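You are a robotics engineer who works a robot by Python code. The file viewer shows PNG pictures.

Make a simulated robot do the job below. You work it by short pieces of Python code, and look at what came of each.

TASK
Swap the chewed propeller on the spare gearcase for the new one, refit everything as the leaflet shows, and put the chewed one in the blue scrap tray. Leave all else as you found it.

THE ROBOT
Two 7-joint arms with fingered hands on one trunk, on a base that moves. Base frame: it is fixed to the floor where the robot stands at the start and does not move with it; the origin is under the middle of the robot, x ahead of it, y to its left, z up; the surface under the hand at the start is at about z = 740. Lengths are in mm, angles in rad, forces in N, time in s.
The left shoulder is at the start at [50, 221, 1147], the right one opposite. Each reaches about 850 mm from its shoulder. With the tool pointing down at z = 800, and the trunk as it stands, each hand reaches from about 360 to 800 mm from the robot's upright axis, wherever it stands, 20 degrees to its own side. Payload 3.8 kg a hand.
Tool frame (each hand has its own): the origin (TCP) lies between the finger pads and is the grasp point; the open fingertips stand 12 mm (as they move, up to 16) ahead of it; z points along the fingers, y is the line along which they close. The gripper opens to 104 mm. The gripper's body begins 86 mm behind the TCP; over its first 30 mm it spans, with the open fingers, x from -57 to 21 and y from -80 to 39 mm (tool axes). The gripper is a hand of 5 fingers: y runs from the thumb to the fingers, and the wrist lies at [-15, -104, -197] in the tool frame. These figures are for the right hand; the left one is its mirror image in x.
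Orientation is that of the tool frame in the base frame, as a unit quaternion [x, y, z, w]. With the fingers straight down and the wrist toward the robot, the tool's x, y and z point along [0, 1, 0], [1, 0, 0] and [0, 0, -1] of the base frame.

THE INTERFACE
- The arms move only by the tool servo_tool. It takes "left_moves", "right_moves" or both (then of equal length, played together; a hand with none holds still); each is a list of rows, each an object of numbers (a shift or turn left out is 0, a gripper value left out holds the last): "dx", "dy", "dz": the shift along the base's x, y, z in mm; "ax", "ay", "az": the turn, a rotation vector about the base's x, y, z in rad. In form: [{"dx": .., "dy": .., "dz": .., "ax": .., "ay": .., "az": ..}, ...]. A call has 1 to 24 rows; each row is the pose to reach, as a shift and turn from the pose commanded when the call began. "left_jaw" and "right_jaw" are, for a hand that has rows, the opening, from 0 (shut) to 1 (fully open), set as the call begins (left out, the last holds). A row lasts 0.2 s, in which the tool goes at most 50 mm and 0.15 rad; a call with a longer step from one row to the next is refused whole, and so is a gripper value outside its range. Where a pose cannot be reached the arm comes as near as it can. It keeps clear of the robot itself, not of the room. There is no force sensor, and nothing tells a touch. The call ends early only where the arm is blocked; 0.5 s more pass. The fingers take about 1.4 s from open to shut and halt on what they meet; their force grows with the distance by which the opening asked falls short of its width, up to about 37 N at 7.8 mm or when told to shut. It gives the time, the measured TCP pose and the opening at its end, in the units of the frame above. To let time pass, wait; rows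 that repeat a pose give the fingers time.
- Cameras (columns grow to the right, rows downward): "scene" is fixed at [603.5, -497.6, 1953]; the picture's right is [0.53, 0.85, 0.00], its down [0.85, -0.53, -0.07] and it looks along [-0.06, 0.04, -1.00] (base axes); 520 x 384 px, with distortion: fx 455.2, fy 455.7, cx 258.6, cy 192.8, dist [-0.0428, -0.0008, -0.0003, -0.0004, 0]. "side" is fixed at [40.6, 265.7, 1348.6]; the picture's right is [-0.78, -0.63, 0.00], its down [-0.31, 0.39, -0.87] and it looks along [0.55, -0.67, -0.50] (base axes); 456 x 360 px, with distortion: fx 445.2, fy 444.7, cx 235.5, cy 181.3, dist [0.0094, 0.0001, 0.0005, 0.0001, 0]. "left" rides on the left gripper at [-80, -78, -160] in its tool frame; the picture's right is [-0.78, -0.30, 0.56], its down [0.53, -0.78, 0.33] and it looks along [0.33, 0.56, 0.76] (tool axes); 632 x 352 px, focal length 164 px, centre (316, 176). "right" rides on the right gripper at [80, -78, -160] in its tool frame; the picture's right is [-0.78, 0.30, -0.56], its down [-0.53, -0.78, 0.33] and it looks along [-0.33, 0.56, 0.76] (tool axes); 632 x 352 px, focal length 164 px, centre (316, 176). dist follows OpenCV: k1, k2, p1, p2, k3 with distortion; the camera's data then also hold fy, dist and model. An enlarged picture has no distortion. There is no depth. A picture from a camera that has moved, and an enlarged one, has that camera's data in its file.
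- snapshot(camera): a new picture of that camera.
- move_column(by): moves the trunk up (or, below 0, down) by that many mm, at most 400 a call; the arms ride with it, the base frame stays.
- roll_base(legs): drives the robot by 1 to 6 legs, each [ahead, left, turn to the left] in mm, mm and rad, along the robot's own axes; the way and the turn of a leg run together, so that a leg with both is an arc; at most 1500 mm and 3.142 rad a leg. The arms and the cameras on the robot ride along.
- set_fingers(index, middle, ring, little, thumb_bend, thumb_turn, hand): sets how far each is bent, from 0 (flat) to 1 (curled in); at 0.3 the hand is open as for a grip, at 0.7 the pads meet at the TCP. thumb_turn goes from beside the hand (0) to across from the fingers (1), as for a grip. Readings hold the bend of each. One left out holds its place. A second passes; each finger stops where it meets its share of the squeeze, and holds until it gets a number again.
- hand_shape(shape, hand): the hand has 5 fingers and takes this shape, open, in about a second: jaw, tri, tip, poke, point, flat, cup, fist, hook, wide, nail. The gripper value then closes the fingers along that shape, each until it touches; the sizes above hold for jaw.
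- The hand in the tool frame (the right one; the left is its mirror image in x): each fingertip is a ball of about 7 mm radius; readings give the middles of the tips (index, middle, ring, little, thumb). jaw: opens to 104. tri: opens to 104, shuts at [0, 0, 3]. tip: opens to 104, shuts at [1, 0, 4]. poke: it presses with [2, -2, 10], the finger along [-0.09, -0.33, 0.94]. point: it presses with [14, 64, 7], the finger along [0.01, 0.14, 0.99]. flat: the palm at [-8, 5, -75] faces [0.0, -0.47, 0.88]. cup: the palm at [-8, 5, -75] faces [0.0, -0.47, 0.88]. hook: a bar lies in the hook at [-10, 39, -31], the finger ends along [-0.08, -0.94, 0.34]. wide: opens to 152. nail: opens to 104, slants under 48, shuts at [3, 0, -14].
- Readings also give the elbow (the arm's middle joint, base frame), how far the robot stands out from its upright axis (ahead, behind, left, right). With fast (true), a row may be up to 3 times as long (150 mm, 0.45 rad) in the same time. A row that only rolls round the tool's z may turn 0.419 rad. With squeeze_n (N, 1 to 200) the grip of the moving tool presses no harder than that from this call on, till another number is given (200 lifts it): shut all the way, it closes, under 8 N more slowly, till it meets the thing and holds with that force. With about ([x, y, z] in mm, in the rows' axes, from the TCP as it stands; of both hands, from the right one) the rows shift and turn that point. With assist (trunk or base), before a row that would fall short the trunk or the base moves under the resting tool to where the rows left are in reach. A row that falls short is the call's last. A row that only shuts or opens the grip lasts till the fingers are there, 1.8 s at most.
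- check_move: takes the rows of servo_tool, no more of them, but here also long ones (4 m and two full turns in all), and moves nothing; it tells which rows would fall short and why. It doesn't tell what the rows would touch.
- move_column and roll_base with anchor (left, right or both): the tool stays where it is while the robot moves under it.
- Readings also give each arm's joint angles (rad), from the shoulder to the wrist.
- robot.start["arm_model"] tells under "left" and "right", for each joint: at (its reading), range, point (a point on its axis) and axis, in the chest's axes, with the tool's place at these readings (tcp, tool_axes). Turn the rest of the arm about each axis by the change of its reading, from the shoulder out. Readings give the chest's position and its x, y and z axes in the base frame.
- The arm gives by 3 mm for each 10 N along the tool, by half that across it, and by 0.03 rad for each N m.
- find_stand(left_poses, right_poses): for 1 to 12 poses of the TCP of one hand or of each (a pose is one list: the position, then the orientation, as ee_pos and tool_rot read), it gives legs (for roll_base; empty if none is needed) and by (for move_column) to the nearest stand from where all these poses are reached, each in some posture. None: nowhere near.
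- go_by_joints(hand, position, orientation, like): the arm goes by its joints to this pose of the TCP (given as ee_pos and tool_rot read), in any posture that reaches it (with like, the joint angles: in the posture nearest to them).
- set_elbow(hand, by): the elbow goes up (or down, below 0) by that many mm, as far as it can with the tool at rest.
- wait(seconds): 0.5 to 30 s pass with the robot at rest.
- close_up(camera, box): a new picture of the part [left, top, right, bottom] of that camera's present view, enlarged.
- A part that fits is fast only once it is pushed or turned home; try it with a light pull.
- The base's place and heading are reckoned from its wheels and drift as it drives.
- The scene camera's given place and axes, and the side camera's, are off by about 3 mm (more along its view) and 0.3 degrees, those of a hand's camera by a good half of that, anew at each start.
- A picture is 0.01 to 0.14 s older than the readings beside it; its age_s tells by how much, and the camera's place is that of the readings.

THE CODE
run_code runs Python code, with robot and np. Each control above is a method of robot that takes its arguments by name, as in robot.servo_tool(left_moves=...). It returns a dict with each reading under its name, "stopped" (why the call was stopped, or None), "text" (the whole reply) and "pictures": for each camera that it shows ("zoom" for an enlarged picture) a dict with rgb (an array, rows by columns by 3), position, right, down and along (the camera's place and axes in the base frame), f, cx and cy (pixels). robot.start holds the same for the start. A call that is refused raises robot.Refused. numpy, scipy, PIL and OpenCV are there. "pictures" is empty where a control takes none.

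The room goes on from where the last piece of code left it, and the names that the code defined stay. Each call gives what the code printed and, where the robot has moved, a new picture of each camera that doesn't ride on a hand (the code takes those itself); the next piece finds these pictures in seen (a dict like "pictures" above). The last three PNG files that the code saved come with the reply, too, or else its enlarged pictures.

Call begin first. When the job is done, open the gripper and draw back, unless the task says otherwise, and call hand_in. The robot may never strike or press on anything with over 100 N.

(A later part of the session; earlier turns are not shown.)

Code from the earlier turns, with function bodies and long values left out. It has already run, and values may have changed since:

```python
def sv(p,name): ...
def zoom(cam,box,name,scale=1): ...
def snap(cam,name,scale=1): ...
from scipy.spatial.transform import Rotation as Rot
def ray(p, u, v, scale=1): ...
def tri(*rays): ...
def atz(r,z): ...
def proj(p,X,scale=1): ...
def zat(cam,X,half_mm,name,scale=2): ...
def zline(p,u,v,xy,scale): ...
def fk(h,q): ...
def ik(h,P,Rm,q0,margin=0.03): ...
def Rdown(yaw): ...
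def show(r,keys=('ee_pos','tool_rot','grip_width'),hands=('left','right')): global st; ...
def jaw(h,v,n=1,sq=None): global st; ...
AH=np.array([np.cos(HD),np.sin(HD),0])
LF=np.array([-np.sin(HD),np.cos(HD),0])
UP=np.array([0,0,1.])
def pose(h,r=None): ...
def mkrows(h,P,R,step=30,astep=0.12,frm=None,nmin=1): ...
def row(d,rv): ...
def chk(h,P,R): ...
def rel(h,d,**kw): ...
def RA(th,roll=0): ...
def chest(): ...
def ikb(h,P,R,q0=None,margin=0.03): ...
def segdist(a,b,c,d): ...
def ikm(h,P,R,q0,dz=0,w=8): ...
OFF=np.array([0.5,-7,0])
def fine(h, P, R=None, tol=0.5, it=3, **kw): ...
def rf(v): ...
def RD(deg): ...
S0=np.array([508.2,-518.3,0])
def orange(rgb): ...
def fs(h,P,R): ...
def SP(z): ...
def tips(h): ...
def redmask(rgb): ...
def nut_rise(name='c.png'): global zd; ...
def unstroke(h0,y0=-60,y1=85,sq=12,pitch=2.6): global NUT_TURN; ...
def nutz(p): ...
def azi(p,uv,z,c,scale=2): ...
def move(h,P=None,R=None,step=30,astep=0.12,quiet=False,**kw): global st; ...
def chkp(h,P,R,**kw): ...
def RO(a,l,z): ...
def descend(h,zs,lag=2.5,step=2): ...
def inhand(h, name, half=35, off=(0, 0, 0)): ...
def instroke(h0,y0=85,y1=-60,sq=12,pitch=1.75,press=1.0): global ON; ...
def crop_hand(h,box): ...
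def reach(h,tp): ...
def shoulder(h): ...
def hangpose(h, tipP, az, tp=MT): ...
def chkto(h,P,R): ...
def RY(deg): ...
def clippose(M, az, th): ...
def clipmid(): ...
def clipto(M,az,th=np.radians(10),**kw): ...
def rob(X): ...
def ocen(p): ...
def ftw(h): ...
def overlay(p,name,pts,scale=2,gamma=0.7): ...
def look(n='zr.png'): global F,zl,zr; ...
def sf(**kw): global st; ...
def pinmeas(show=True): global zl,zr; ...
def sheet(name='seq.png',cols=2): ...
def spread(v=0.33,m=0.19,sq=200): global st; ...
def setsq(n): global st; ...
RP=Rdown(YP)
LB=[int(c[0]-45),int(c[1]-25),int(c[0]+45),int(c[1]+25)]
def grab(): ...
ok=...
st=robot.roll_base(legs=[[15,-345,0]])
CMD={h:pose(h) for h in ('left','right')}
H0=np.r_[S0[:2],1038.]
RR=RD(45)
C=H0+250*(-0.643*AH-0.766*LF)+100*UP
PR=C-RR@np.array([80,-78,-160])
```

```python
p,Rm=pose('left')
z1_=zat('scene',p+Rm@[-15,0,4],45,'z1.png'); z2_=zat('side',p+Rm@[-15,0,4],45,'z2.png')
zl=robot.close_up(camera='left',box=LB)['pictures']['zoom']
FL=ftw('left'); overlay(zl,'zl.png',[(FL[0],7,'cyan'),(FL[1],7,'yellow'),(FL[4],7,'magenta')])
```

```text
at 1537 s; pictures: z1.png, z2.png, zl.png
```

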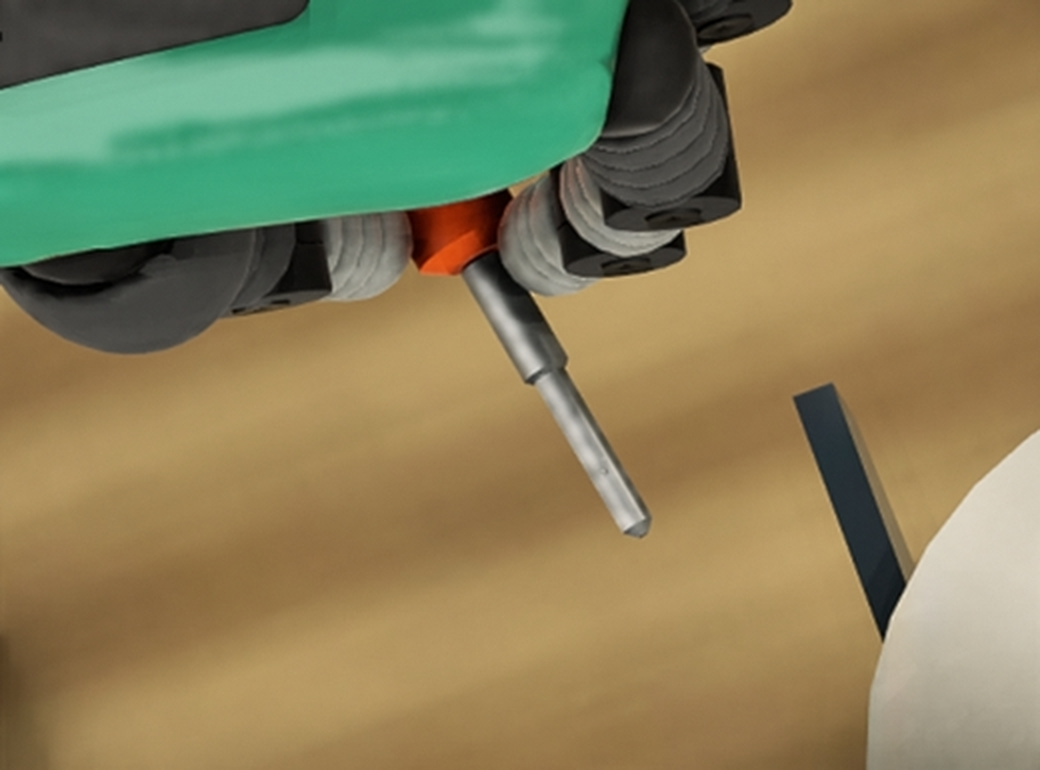

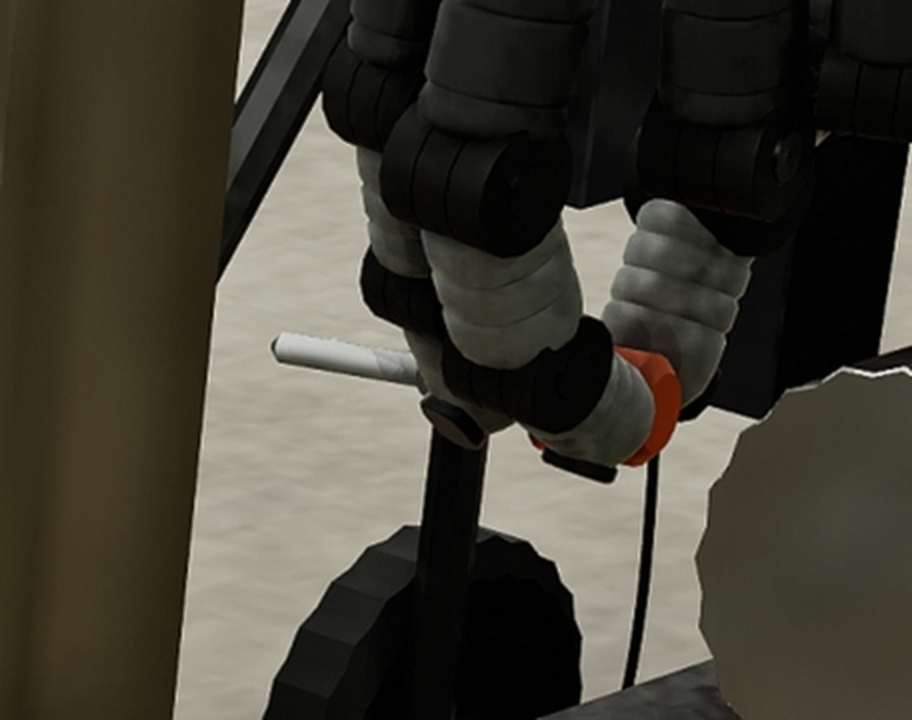

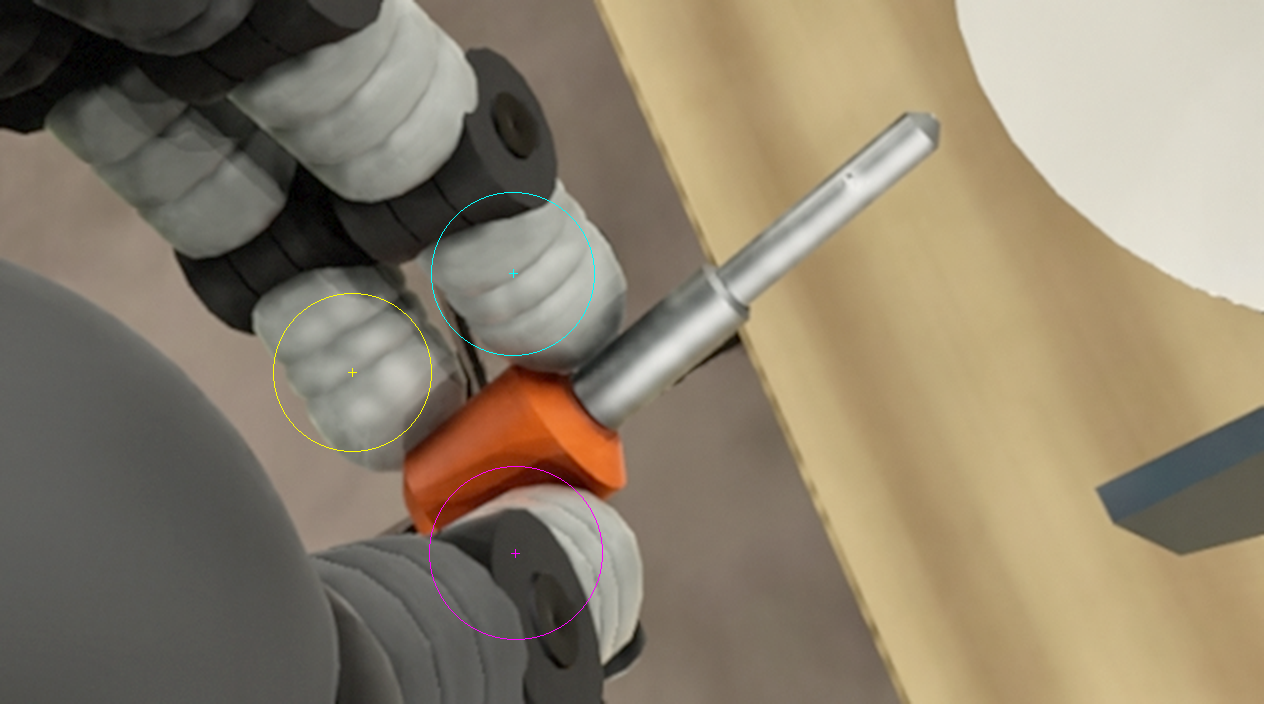

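```python
def plane(p,a,b,s=2):
    r1,r2=ray(p,*a,s),ray(p,*b,s); n=np.cross(r1[1],r2[1]); return n/np.linalg.norm(n)
def axis(*ns):
    u,s_,vt=np.linalg.svd(np.array(ns)); d=vt[-1]
    d=d if d@AH>0 else -d
    return d
def ang(d): return 'yaw %.1f pitch %.1f'%(np.degrees(np.arctan2(d@LF,d@AH)),np.degrees(np.arcsin(d[2])))
n1=plane(z1_,(637,524),(484,266)); n2=plane(z2_,(280,347),(415,370)); n3=plane(zl,(922,131),(597,403))
for ns in ((n1,n2),(n1,n3),(n2,n3),(n1,n2,n3)): print(ang(axis(*ns)))
TIP=tri(ray(z1_,642,534,2),ray(z2_,272,346,2)); print(TIP,rf(TIP[0]-H0))
p,Rm=pose('left'); print('tip rel TCP (tool)',Rm.T@(TIP[0]-p), 'TCP',p)
r3=ray(zl,935,120,2); 
for L in (42,45,48): 
    t=(-L-(Rm.T@(r3[0]-p))[0])/(Rm.T@r3[1])[0]; print(L,Rm.T@(r3[0]+t*r3[1]-p))
```

```text
yaw 10.9 pitch -2.5
yaw 11.0 pitch -0.5
yaw 11.9 pitch -2.2
yaw 11.4 pitch -2.2
(array([ 446.52, -522.65, 1084.  ]), [0.98, 0.98]) [-59.36 -17.29  46.  ]
tip rel TCP (tool) [-36.75   8.06   5.84] TCP [ 408.9 -523.5 1089.8]
42 [-42.    14.29  27.35]
45 [-45.     7.12  13.  ]
48 [-48.    -0.05  -1.36]
at 1537 s; pictures: none, as the robot has not moved
```

```python
TT=np.array([-45.5,7.0,8.0])
def tipmove(d,yaw=0,pitch=0,step=8,**kw):
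    # d in (along, left, up); yaw + = to the left, pitch + = tip up; turns about the pin's tip
    P0,R0=CMD['left']; X=P0+R0@TT
    R1=Rot.from_rotvec(np.radians(yaw)*UP-np.radians(pitch)*LF).as_matrix()@R0
    X1=X+d[0]*AH+d[1]*LF+d[2]*UP
    return move('left',X1-R1@TT,R1,step=step,astep=0.05,**kw)
tipmove([22,17.3,-10],yaw=-12,pitch=2,step=10)
tipmove([19,0,-35],step=8)
print(st['left_joint angles'],tips('left'))
move('right',RO(420,-120,1040),RR,step=35,quiet=True)
print(chkto('right',PR-20*LF,RR)); move('right',PR-20*LF,RR,step=25)
def views(half=22):
    global v1,v2,v3,v4
    p,Rm=pose('left'); Xo=p+Rm@TT
    v1=zat('scene',H0-16*AH,half,'v1.png'); v2=zat('side',H0-14*AH,half,'v2.png'); v3=zat('right',H0+OFF-16*AH,half,'v3.png')
OFF=np.array([8.,-3,-2])
views(28)
```

```text
left t=1538.3 pos [ 436.7 -503.4 1078.3] err [ 1.48 -1.76  0.11] roterr [0.03 0.11 0.3 ] w 6.6
left t=1539.7 pos [ 455.6 -506.9 1041.8] err [ 1.81 -1.25 -1.39] roterr [0.14 0.09 0.19] w 6.6
[1.789, 0.618, -2.175, 1.529, 1.248, -1.496, 2.334] (6.6, [-8.5, 10.9, 3.8], [9.5, 11.2, 3.9], [-0.6, -11.7, 2.4])
every row is in reach
right t=1544.0 pos [ 415.5 -716.5  977.7] err [ 0.21 -0.45 -0.3 ] roterr [0.06 0.36 0.07] w 20.0
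at 1544 s; pictures: scene, side, v1.png, v2.png, v3.png
```

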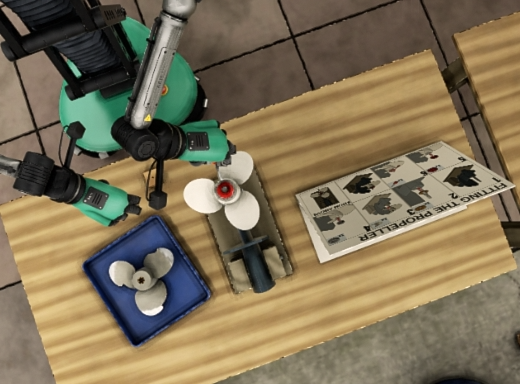

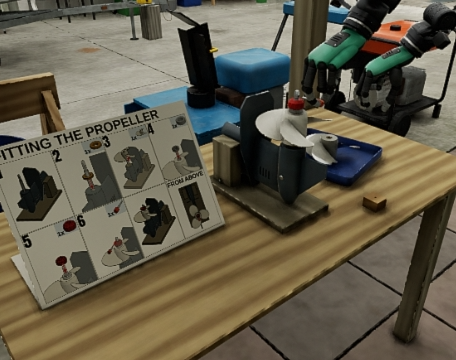

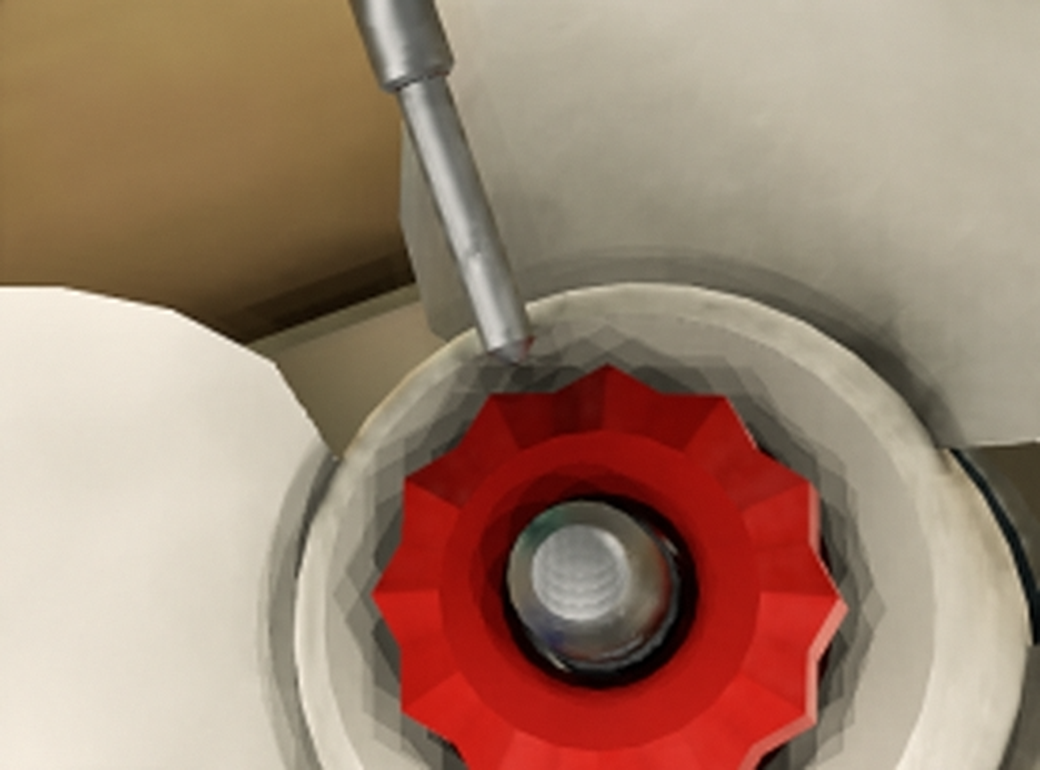

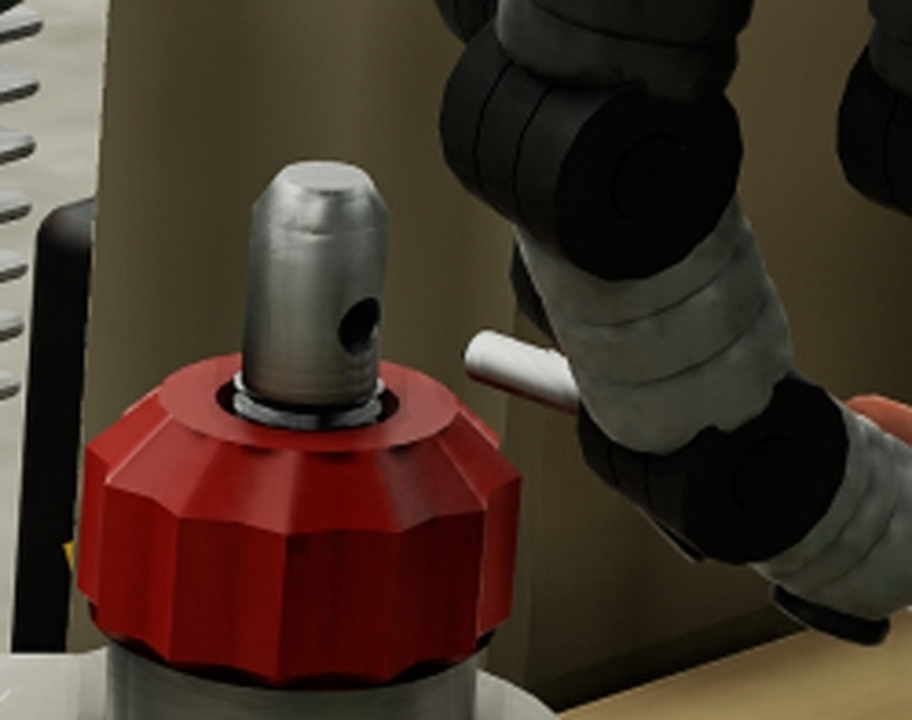

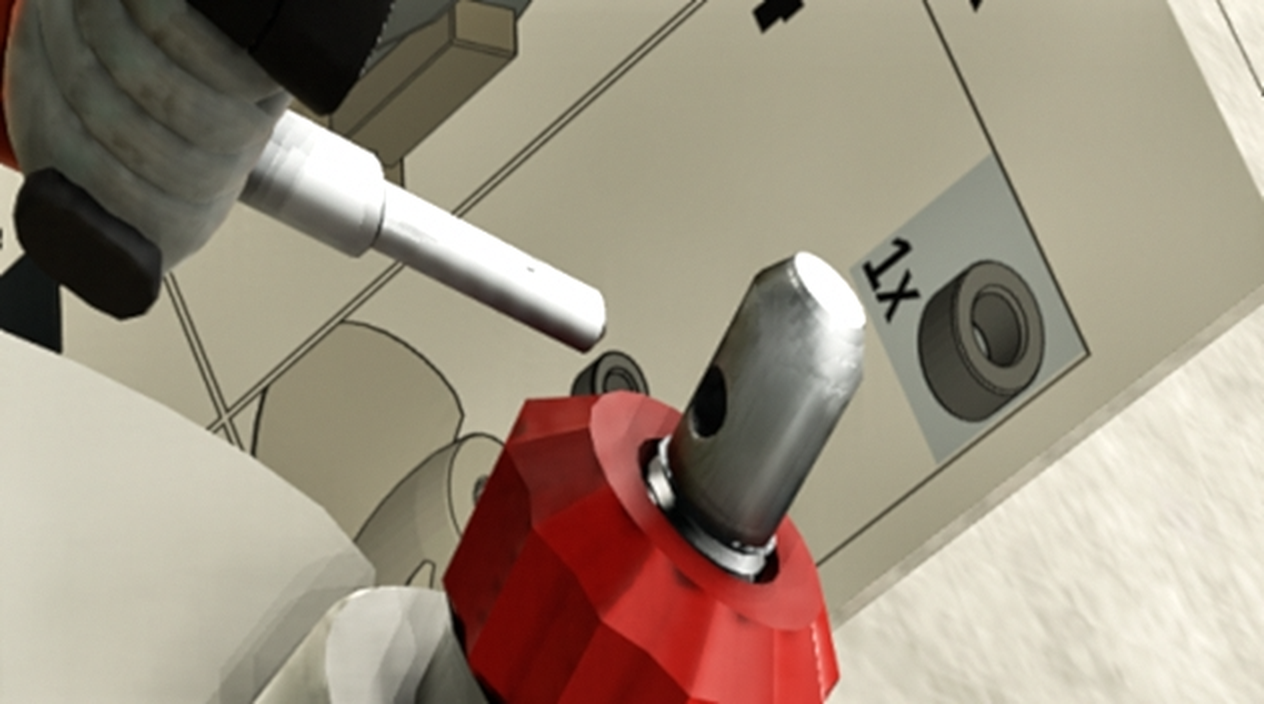

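```python
ST=atz(ray(v1,580,574,2),1048.7); print('shaft top',ST)
HE=np.r_[ST[:2],1038.]-5.4*AH
print(proj(v1,HE,2),proj(v2,HE,2))
def jac(v,X): 
    c=np.array(proj(v,X,2)); return np.array([(np.array(proj(v,X+e,2))-c) for e in (AH,LF,UP)]).T
# hole in the right camera's own frame: range from the shaft's geometry
r_=ray(v3,708,400,2); HEr=r_[0]+r_[1]*((HE+OFF-r_[0])@r_[1])/(r_[1]@r_[1]); print('hole by right cam',HEr,HEr-HE)
def offs(t1,t2,t3,h2=(360,326),h3=(708,400)):
    A=[];B=[]
    for v,X,t,h,wt in ((v1,HE,t1,proj(v1,HE,2),1),(v2,HE,t2,h2,1),(v3,HEr,t3,h3,1)):
        if t is None: continue
        A.append(wt*jac(v,X)); B.append(wt*(np.array(t)-np.array(h)))
    A=np.vstack(A);B=np.hstack(B); x=np.linalg.lstsq(A,B,rcond=None)[0]; return x.round(2),(A@x-B).round(1)
print(offs((520,364),(466,356),(604,325))); print(offs((520,364),(466,356),None)); print(offs((520,364),None,(604,325)))
n1=plane(v1,(421,84),(508,343)); n2=plane(v2,(480,355),(575,386)); n3=plane(v3,(384,214),(594,319))
for ns in ((n1,n2),(n1,n3),(n1,n2,n3)): print(ang(axis(*ns)))
```

```text
shaft top [ 507.57 -518.61 1048.7 ]
[565.65 516.97] [376.4  323.96]
hole by right cam [ 509.18 -519.57 1035.33] [ 6.89 -2.1  -2.67]
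(array([-11.79,   0.62,   1.08]), array([-1.1, -1.1, -2.7, -3. , -2.4,  1.7]))
(array([-11.82,   0.56,   0.83]), array([-1.8, -0.9, -2.1,  0.1]))
(array([-11.66,   0.66,   1.25]), array([-0.1,  0.3, -0.3, -0.2]))
yaw -1.2 pitch -1.8
yaw -1.0 pitch 0.4
yaw -0.5 pitch -0.7
at 1544 s; pictures: none, as the robot has not moved
```

```python
tipmove([8.5,-0.6,-0.6],step=2)
print(tips('left'))
B1,B2,B3=None,None,None
views(28)
```

```text
left t=1545.3 pos [ 462.9 -510.3 1041.6] err [ 0.93 -2.27 -0.99] roterr [ 0.23 -0.05  0.3 ] w 6.6
(6.6, [-8.5, 10.9, 3.8], [9.5, 11.2, 3.9], [-0.6, -11.7, 2.4])
at 1545 s; pictures: scene, side, v1.png, v2.png, v3.png
```

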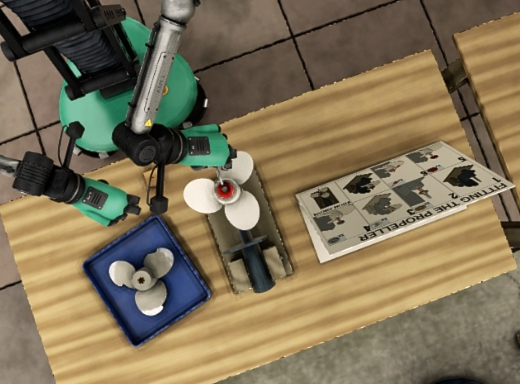

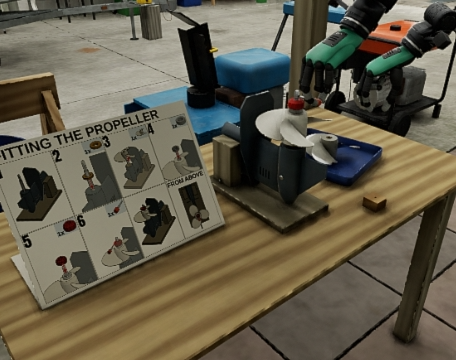

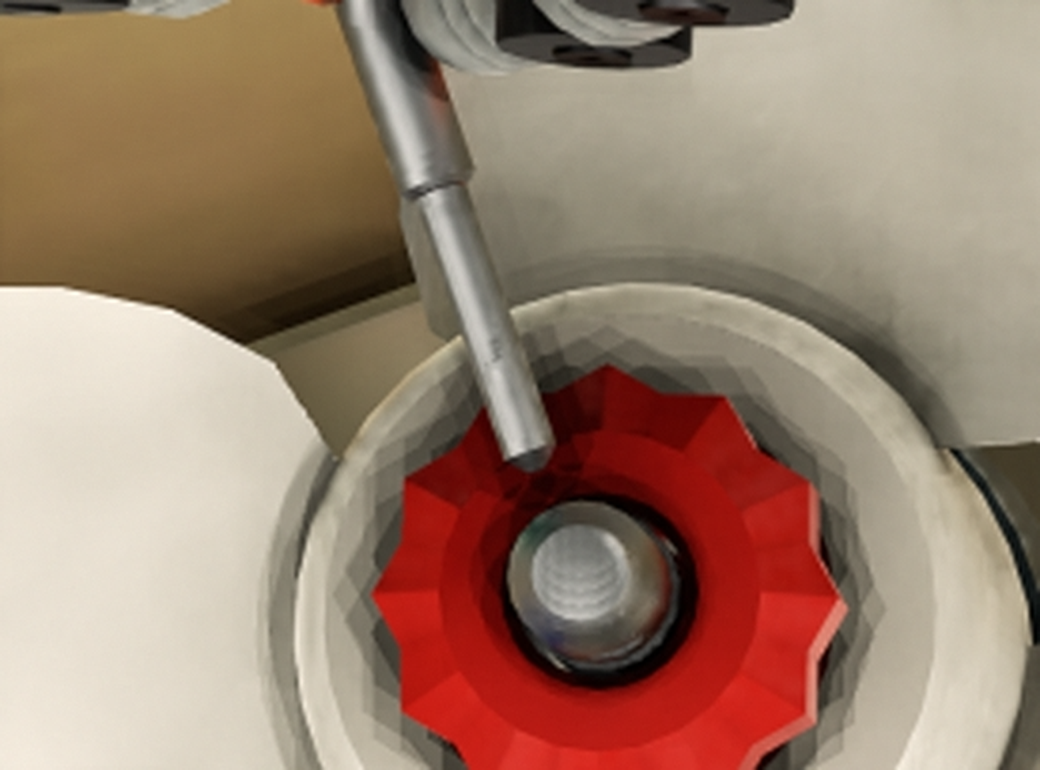

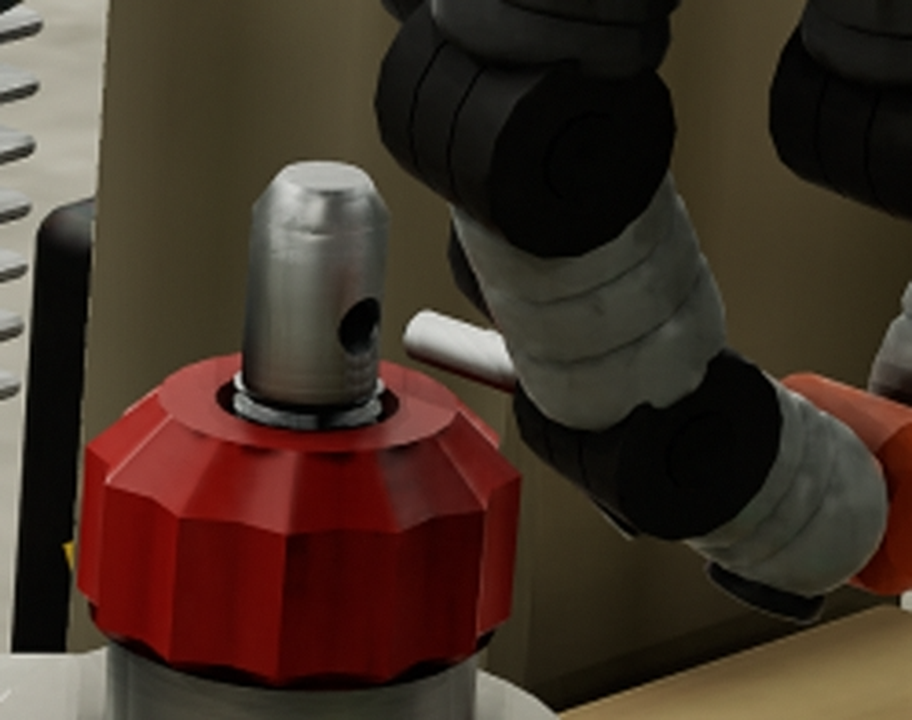

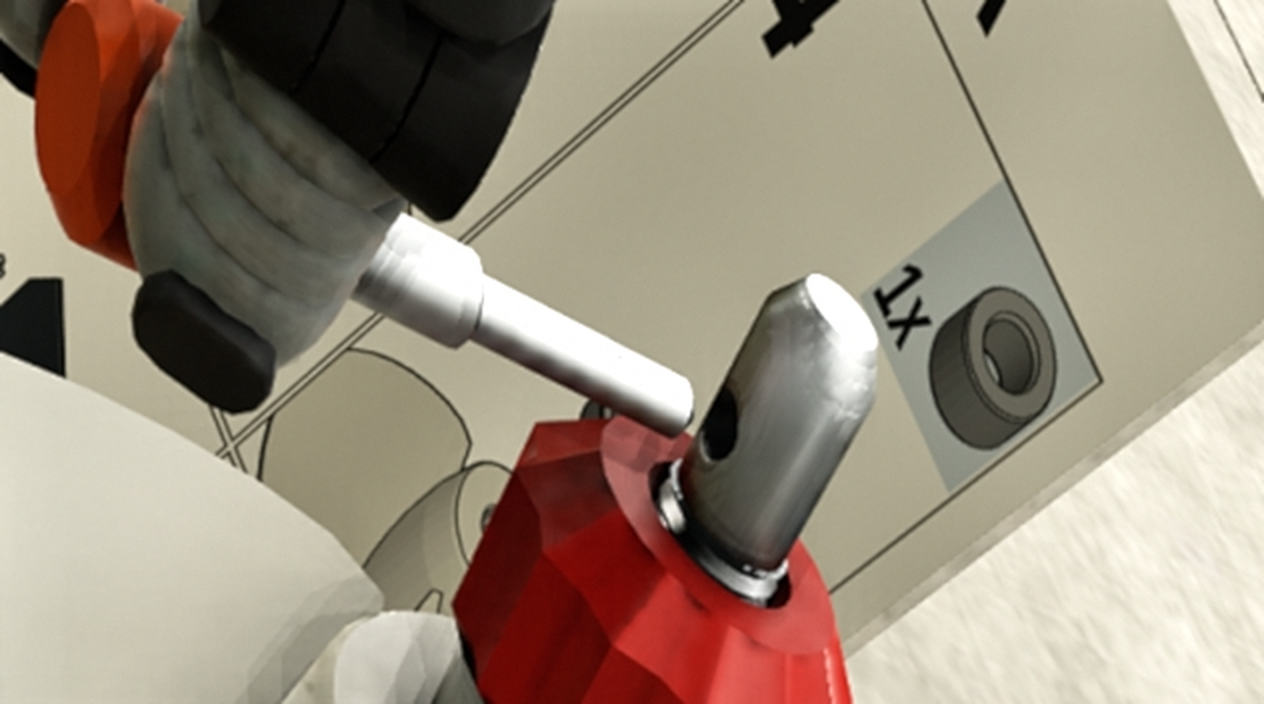

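```python
x,e=offs((535,472),(405,337),(692,415),h3=(718,423)); print(x,e)
tipmove([1.5,-x[1],-x[2]],step=1)
views(28)
```

```text
[-3.74 -1.11  0.08] [-0.7  2.4 -0.8 -2.7 -4.6 -0. ]
left t=1545.9 pos [ 465.5 -509.7 1041.5] err [ 1.83 -2.43 -1.01] roterr [ 0.23 -0.05  0.19] w 6.6
at 1546 s; pictures: scene, side, v1.png, v2.png, v3.png
```

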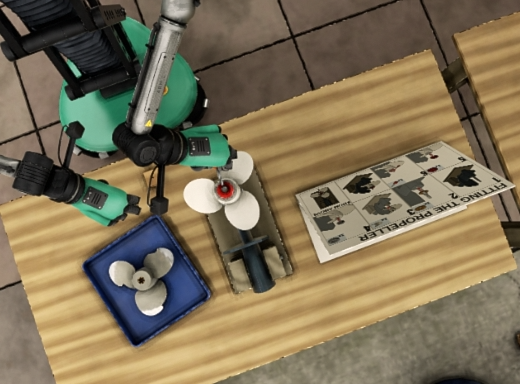

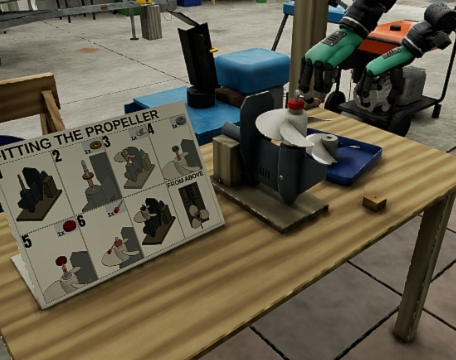

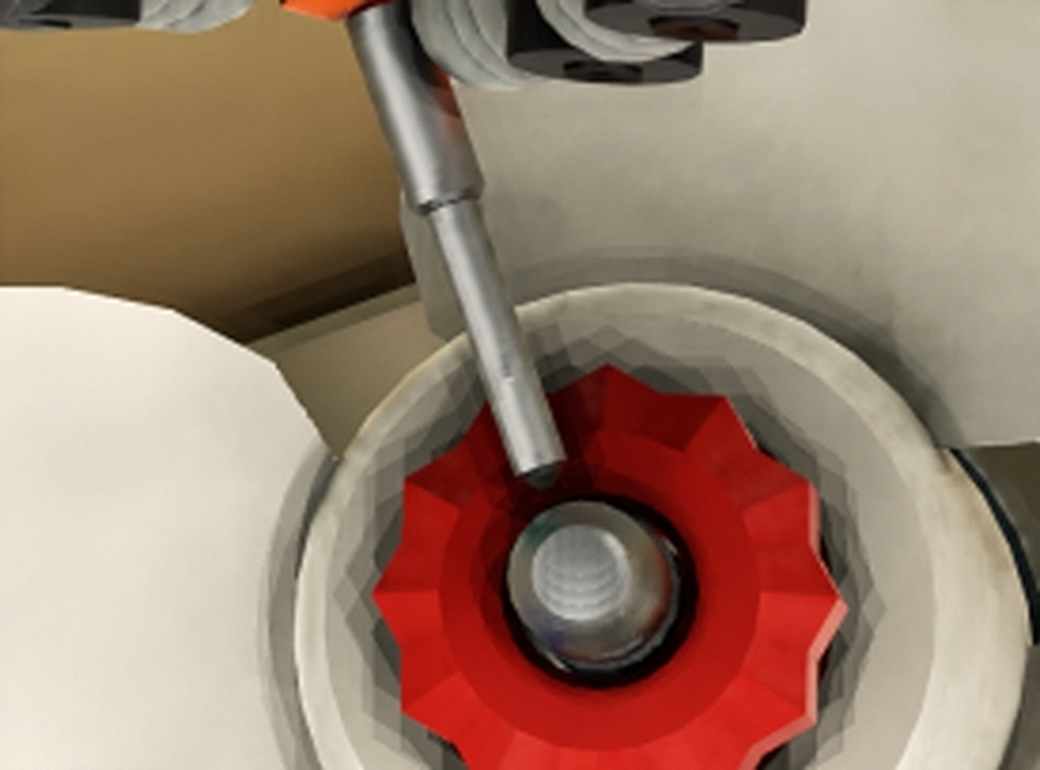

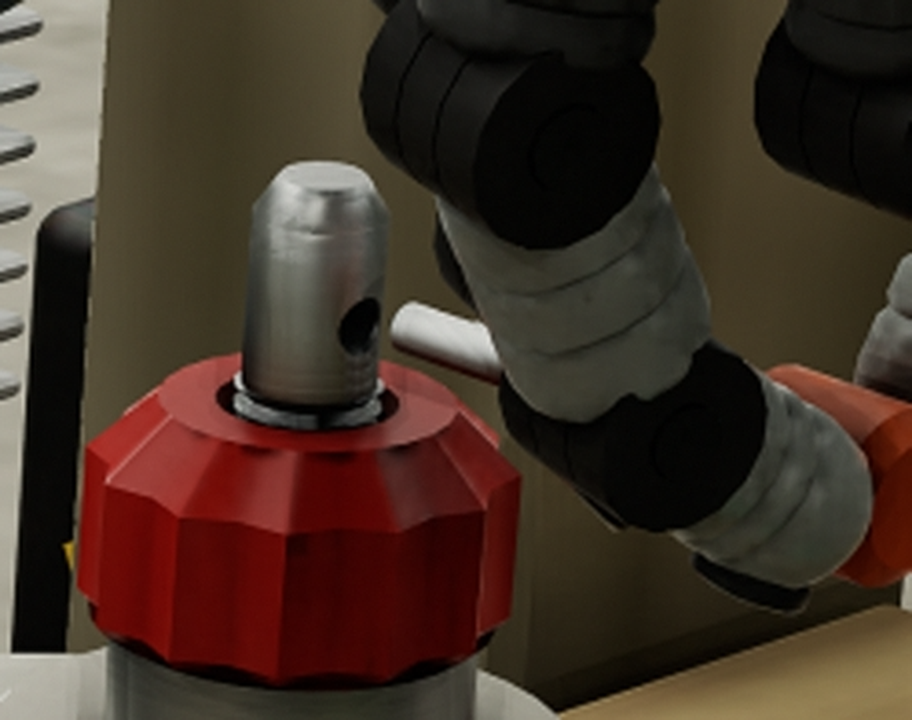

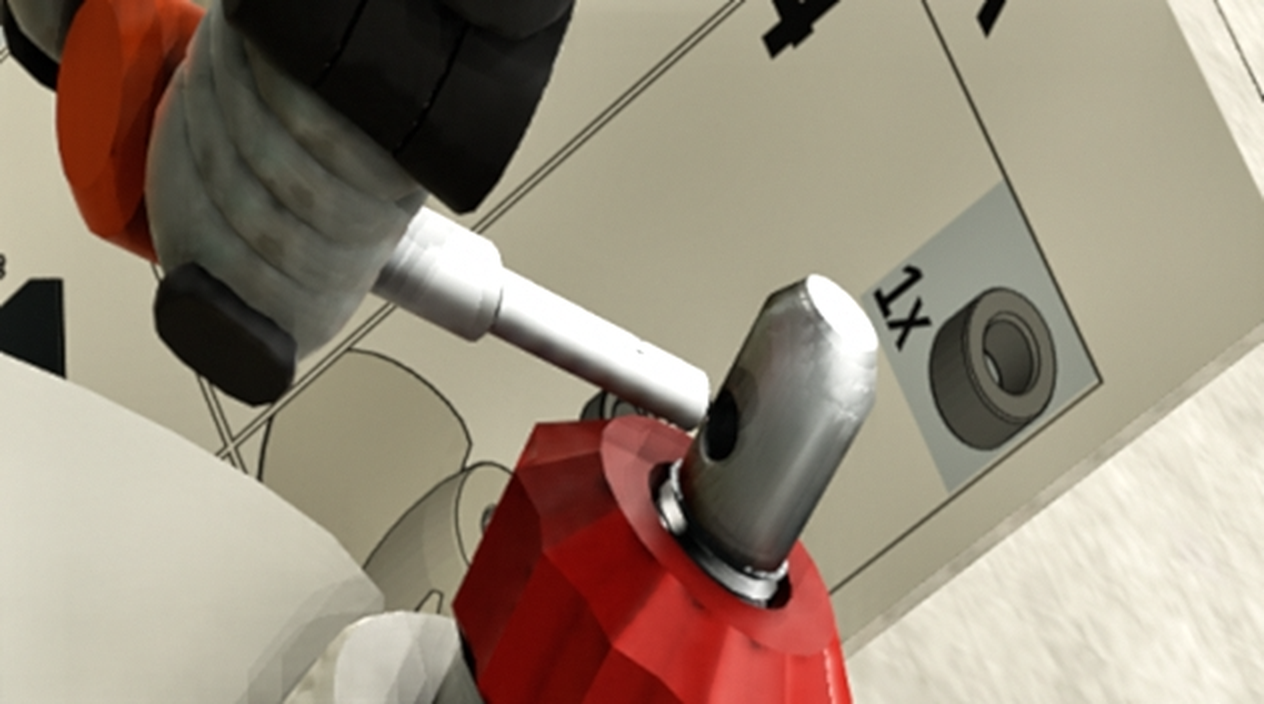

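```python
x,e=offs((546,488),(392,328),(708,406),h3=(720,424)); print(x,e)
tipmove([1.5,-x[1],-x[2]],step=0.7)
tipmove([4.5,0,0],step=0.8)
print(tips('left'))
views(28)
```

```text
[-2.5  -0.64  0.78] [-0.6 -0.8 -2.8 -4.9 -4.3  2.5]
left t=1547.0 pos [ 466.3 -508.7 1041.9] err [ 1.03 -1.74  0.17] roterr [ 0.23 -0.05  0.19] w 6.6
left t=1548.4 pos [ 470.4 -510.6 1042.8] err [ 0.73 -2.69  1.07] roterr [ 0.23 -0.05  0.19] w 6.6
(6.6, [-8.5, 10.9, 3.8], [9.5, 11.2, 3.9], [-0.6, -11.7, 2.4])
at 1548 s; pictures: scene, side, v1.png, v2.png, v3.png
```

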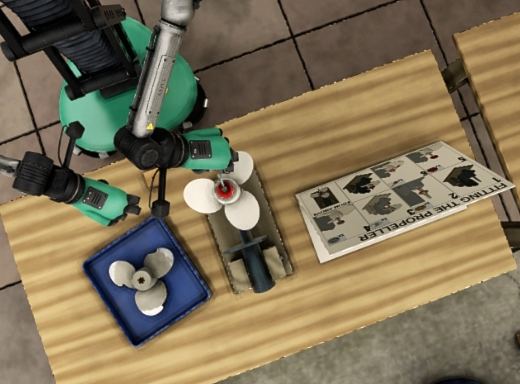

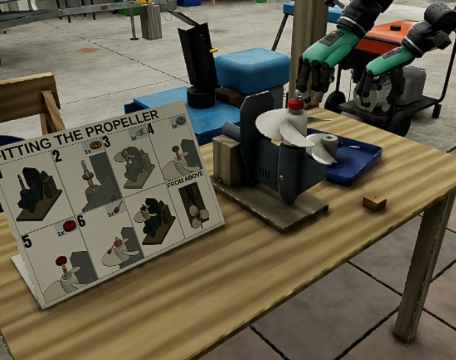

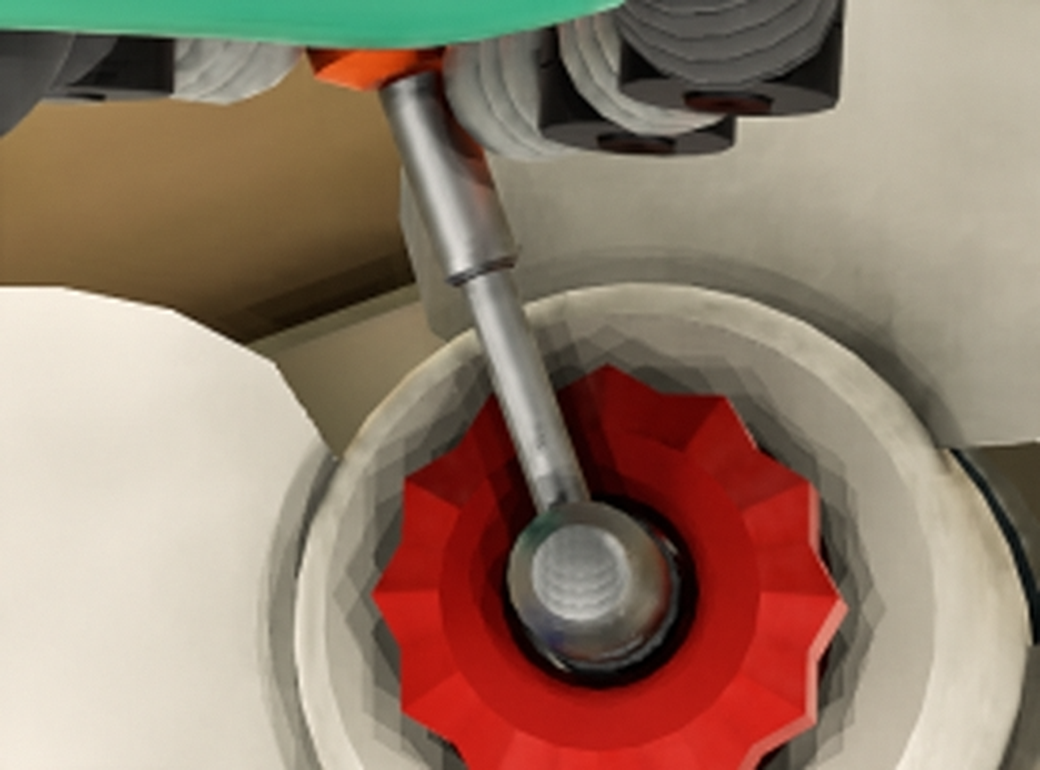

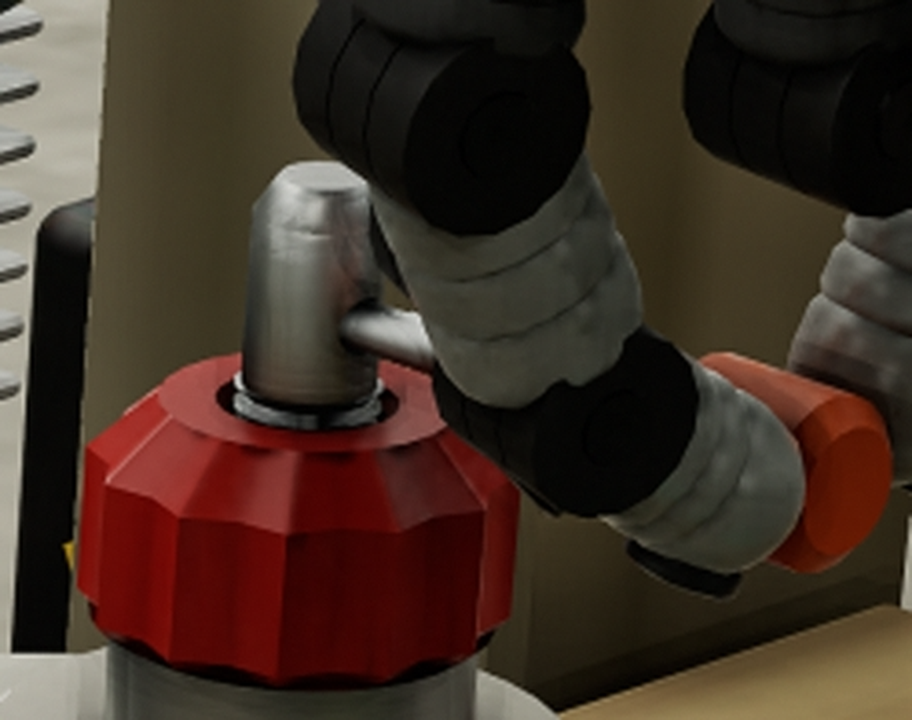

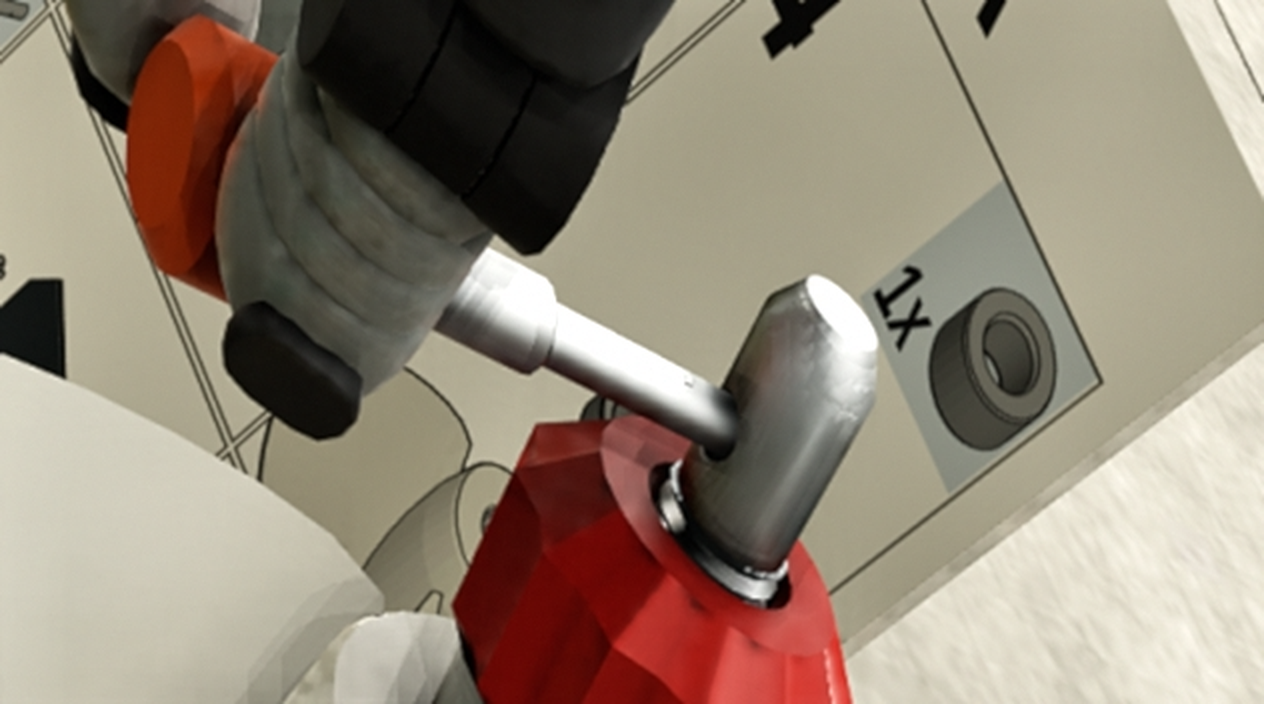

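```python
tipmove([6,0.2,0],step=1)
print(tips('left'))
views(28)
```

```text
left t=1550.2 pos [ 475.9 -510.  1040.3] err [ 0.32 -1.02 -1.43] roterr [ 0.23 -0.05  0.19] w 6.7
(6.7, [-9.3, 9.3, 4.1], [9.5, 11.2, 3.9], [-0.6, -11.7, 2.4])
at 1550 s; pictures: scene, side, v1.png, v2.png, v3.png
```

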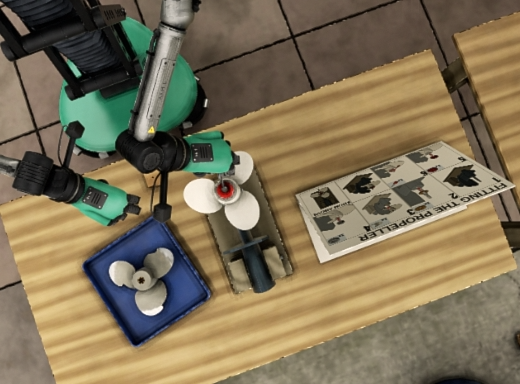

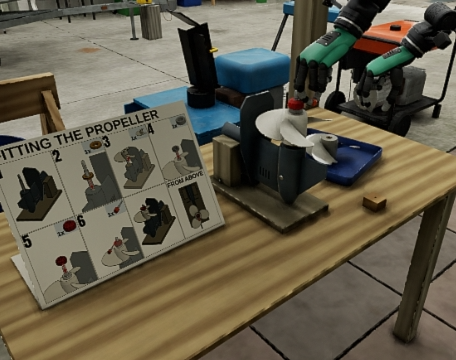

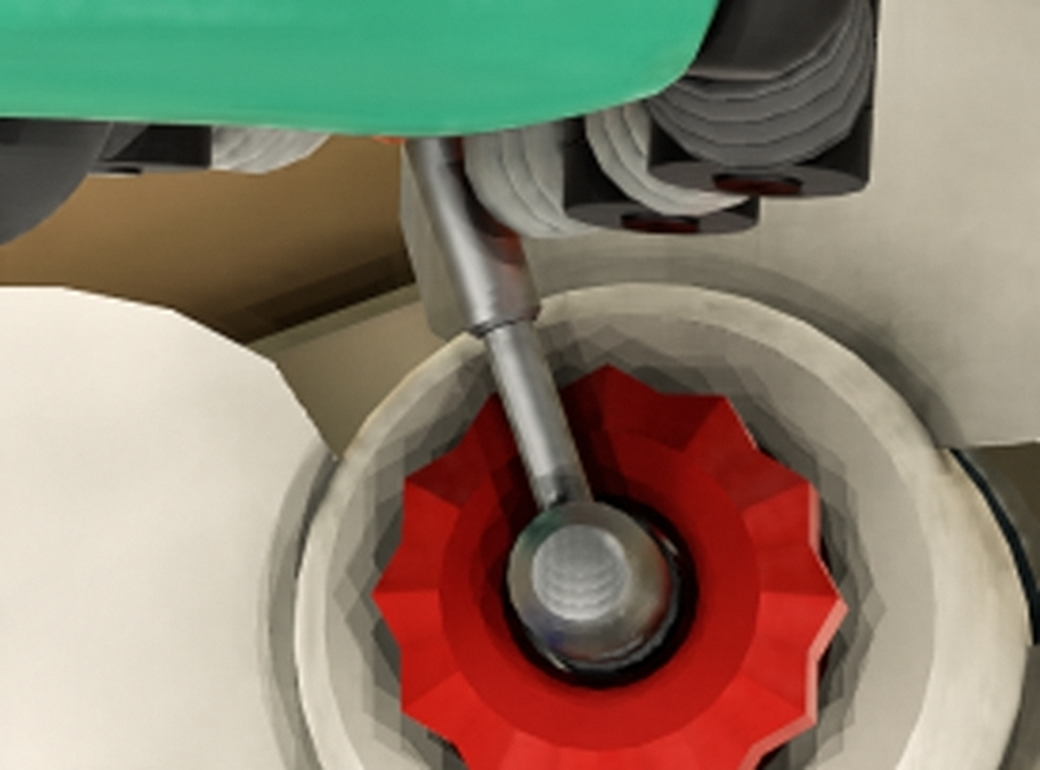

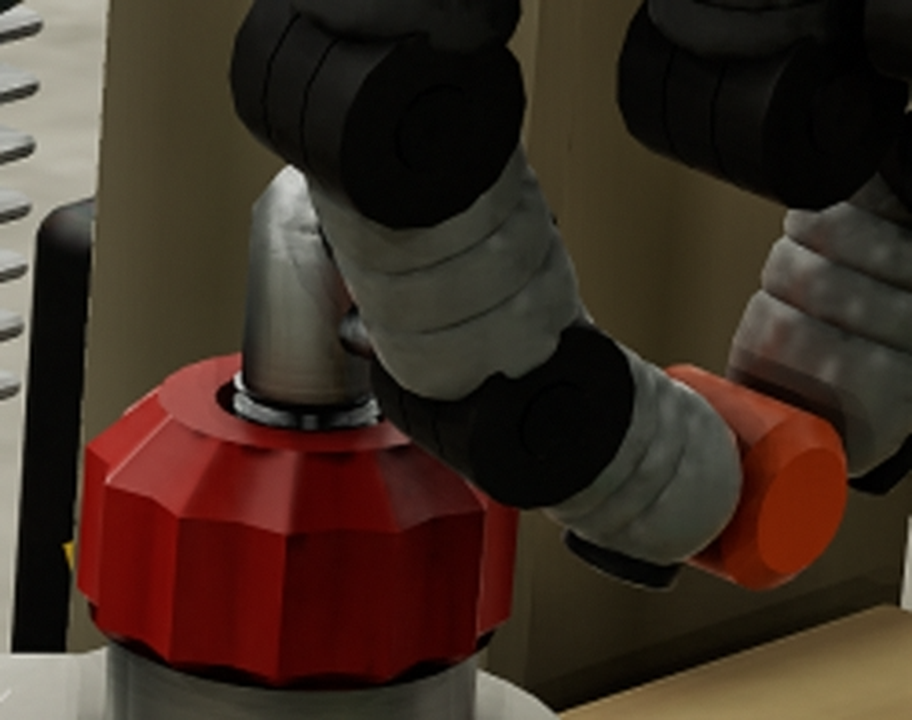

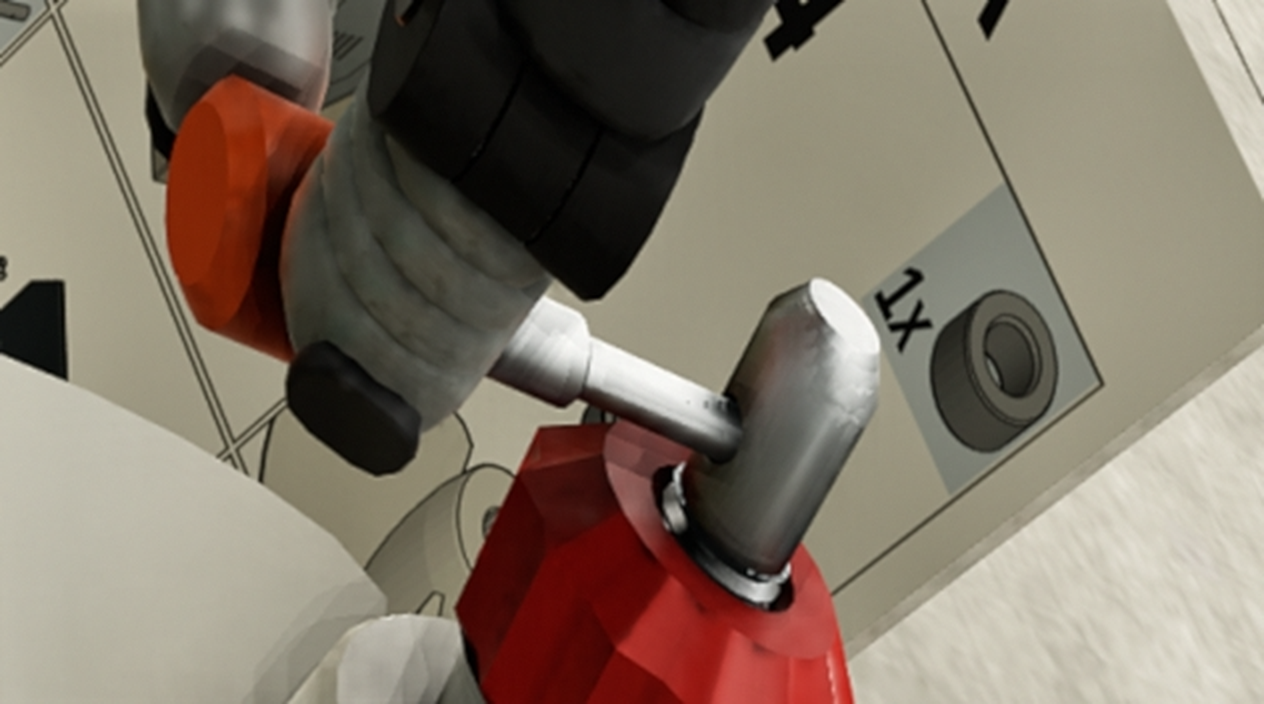

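```python
tipmove([3,0,0.4],step=1)
print(tips('left'))
views(28)
```

```text
left t=1551.4 pos [ 479.4 -510.8 1042.6] err [ 0.89 -1.18  0.47] roterr [ 0.23 -0.05  0.19] w 5.2
(5.2, [-8.0, 5.6, 2.9], [9.0, 8.0, 4.5], [-0.4, -7.8, 2.0])
at 1551 s; pictures: scene, side, v1.png, v2.png, v3.png
```

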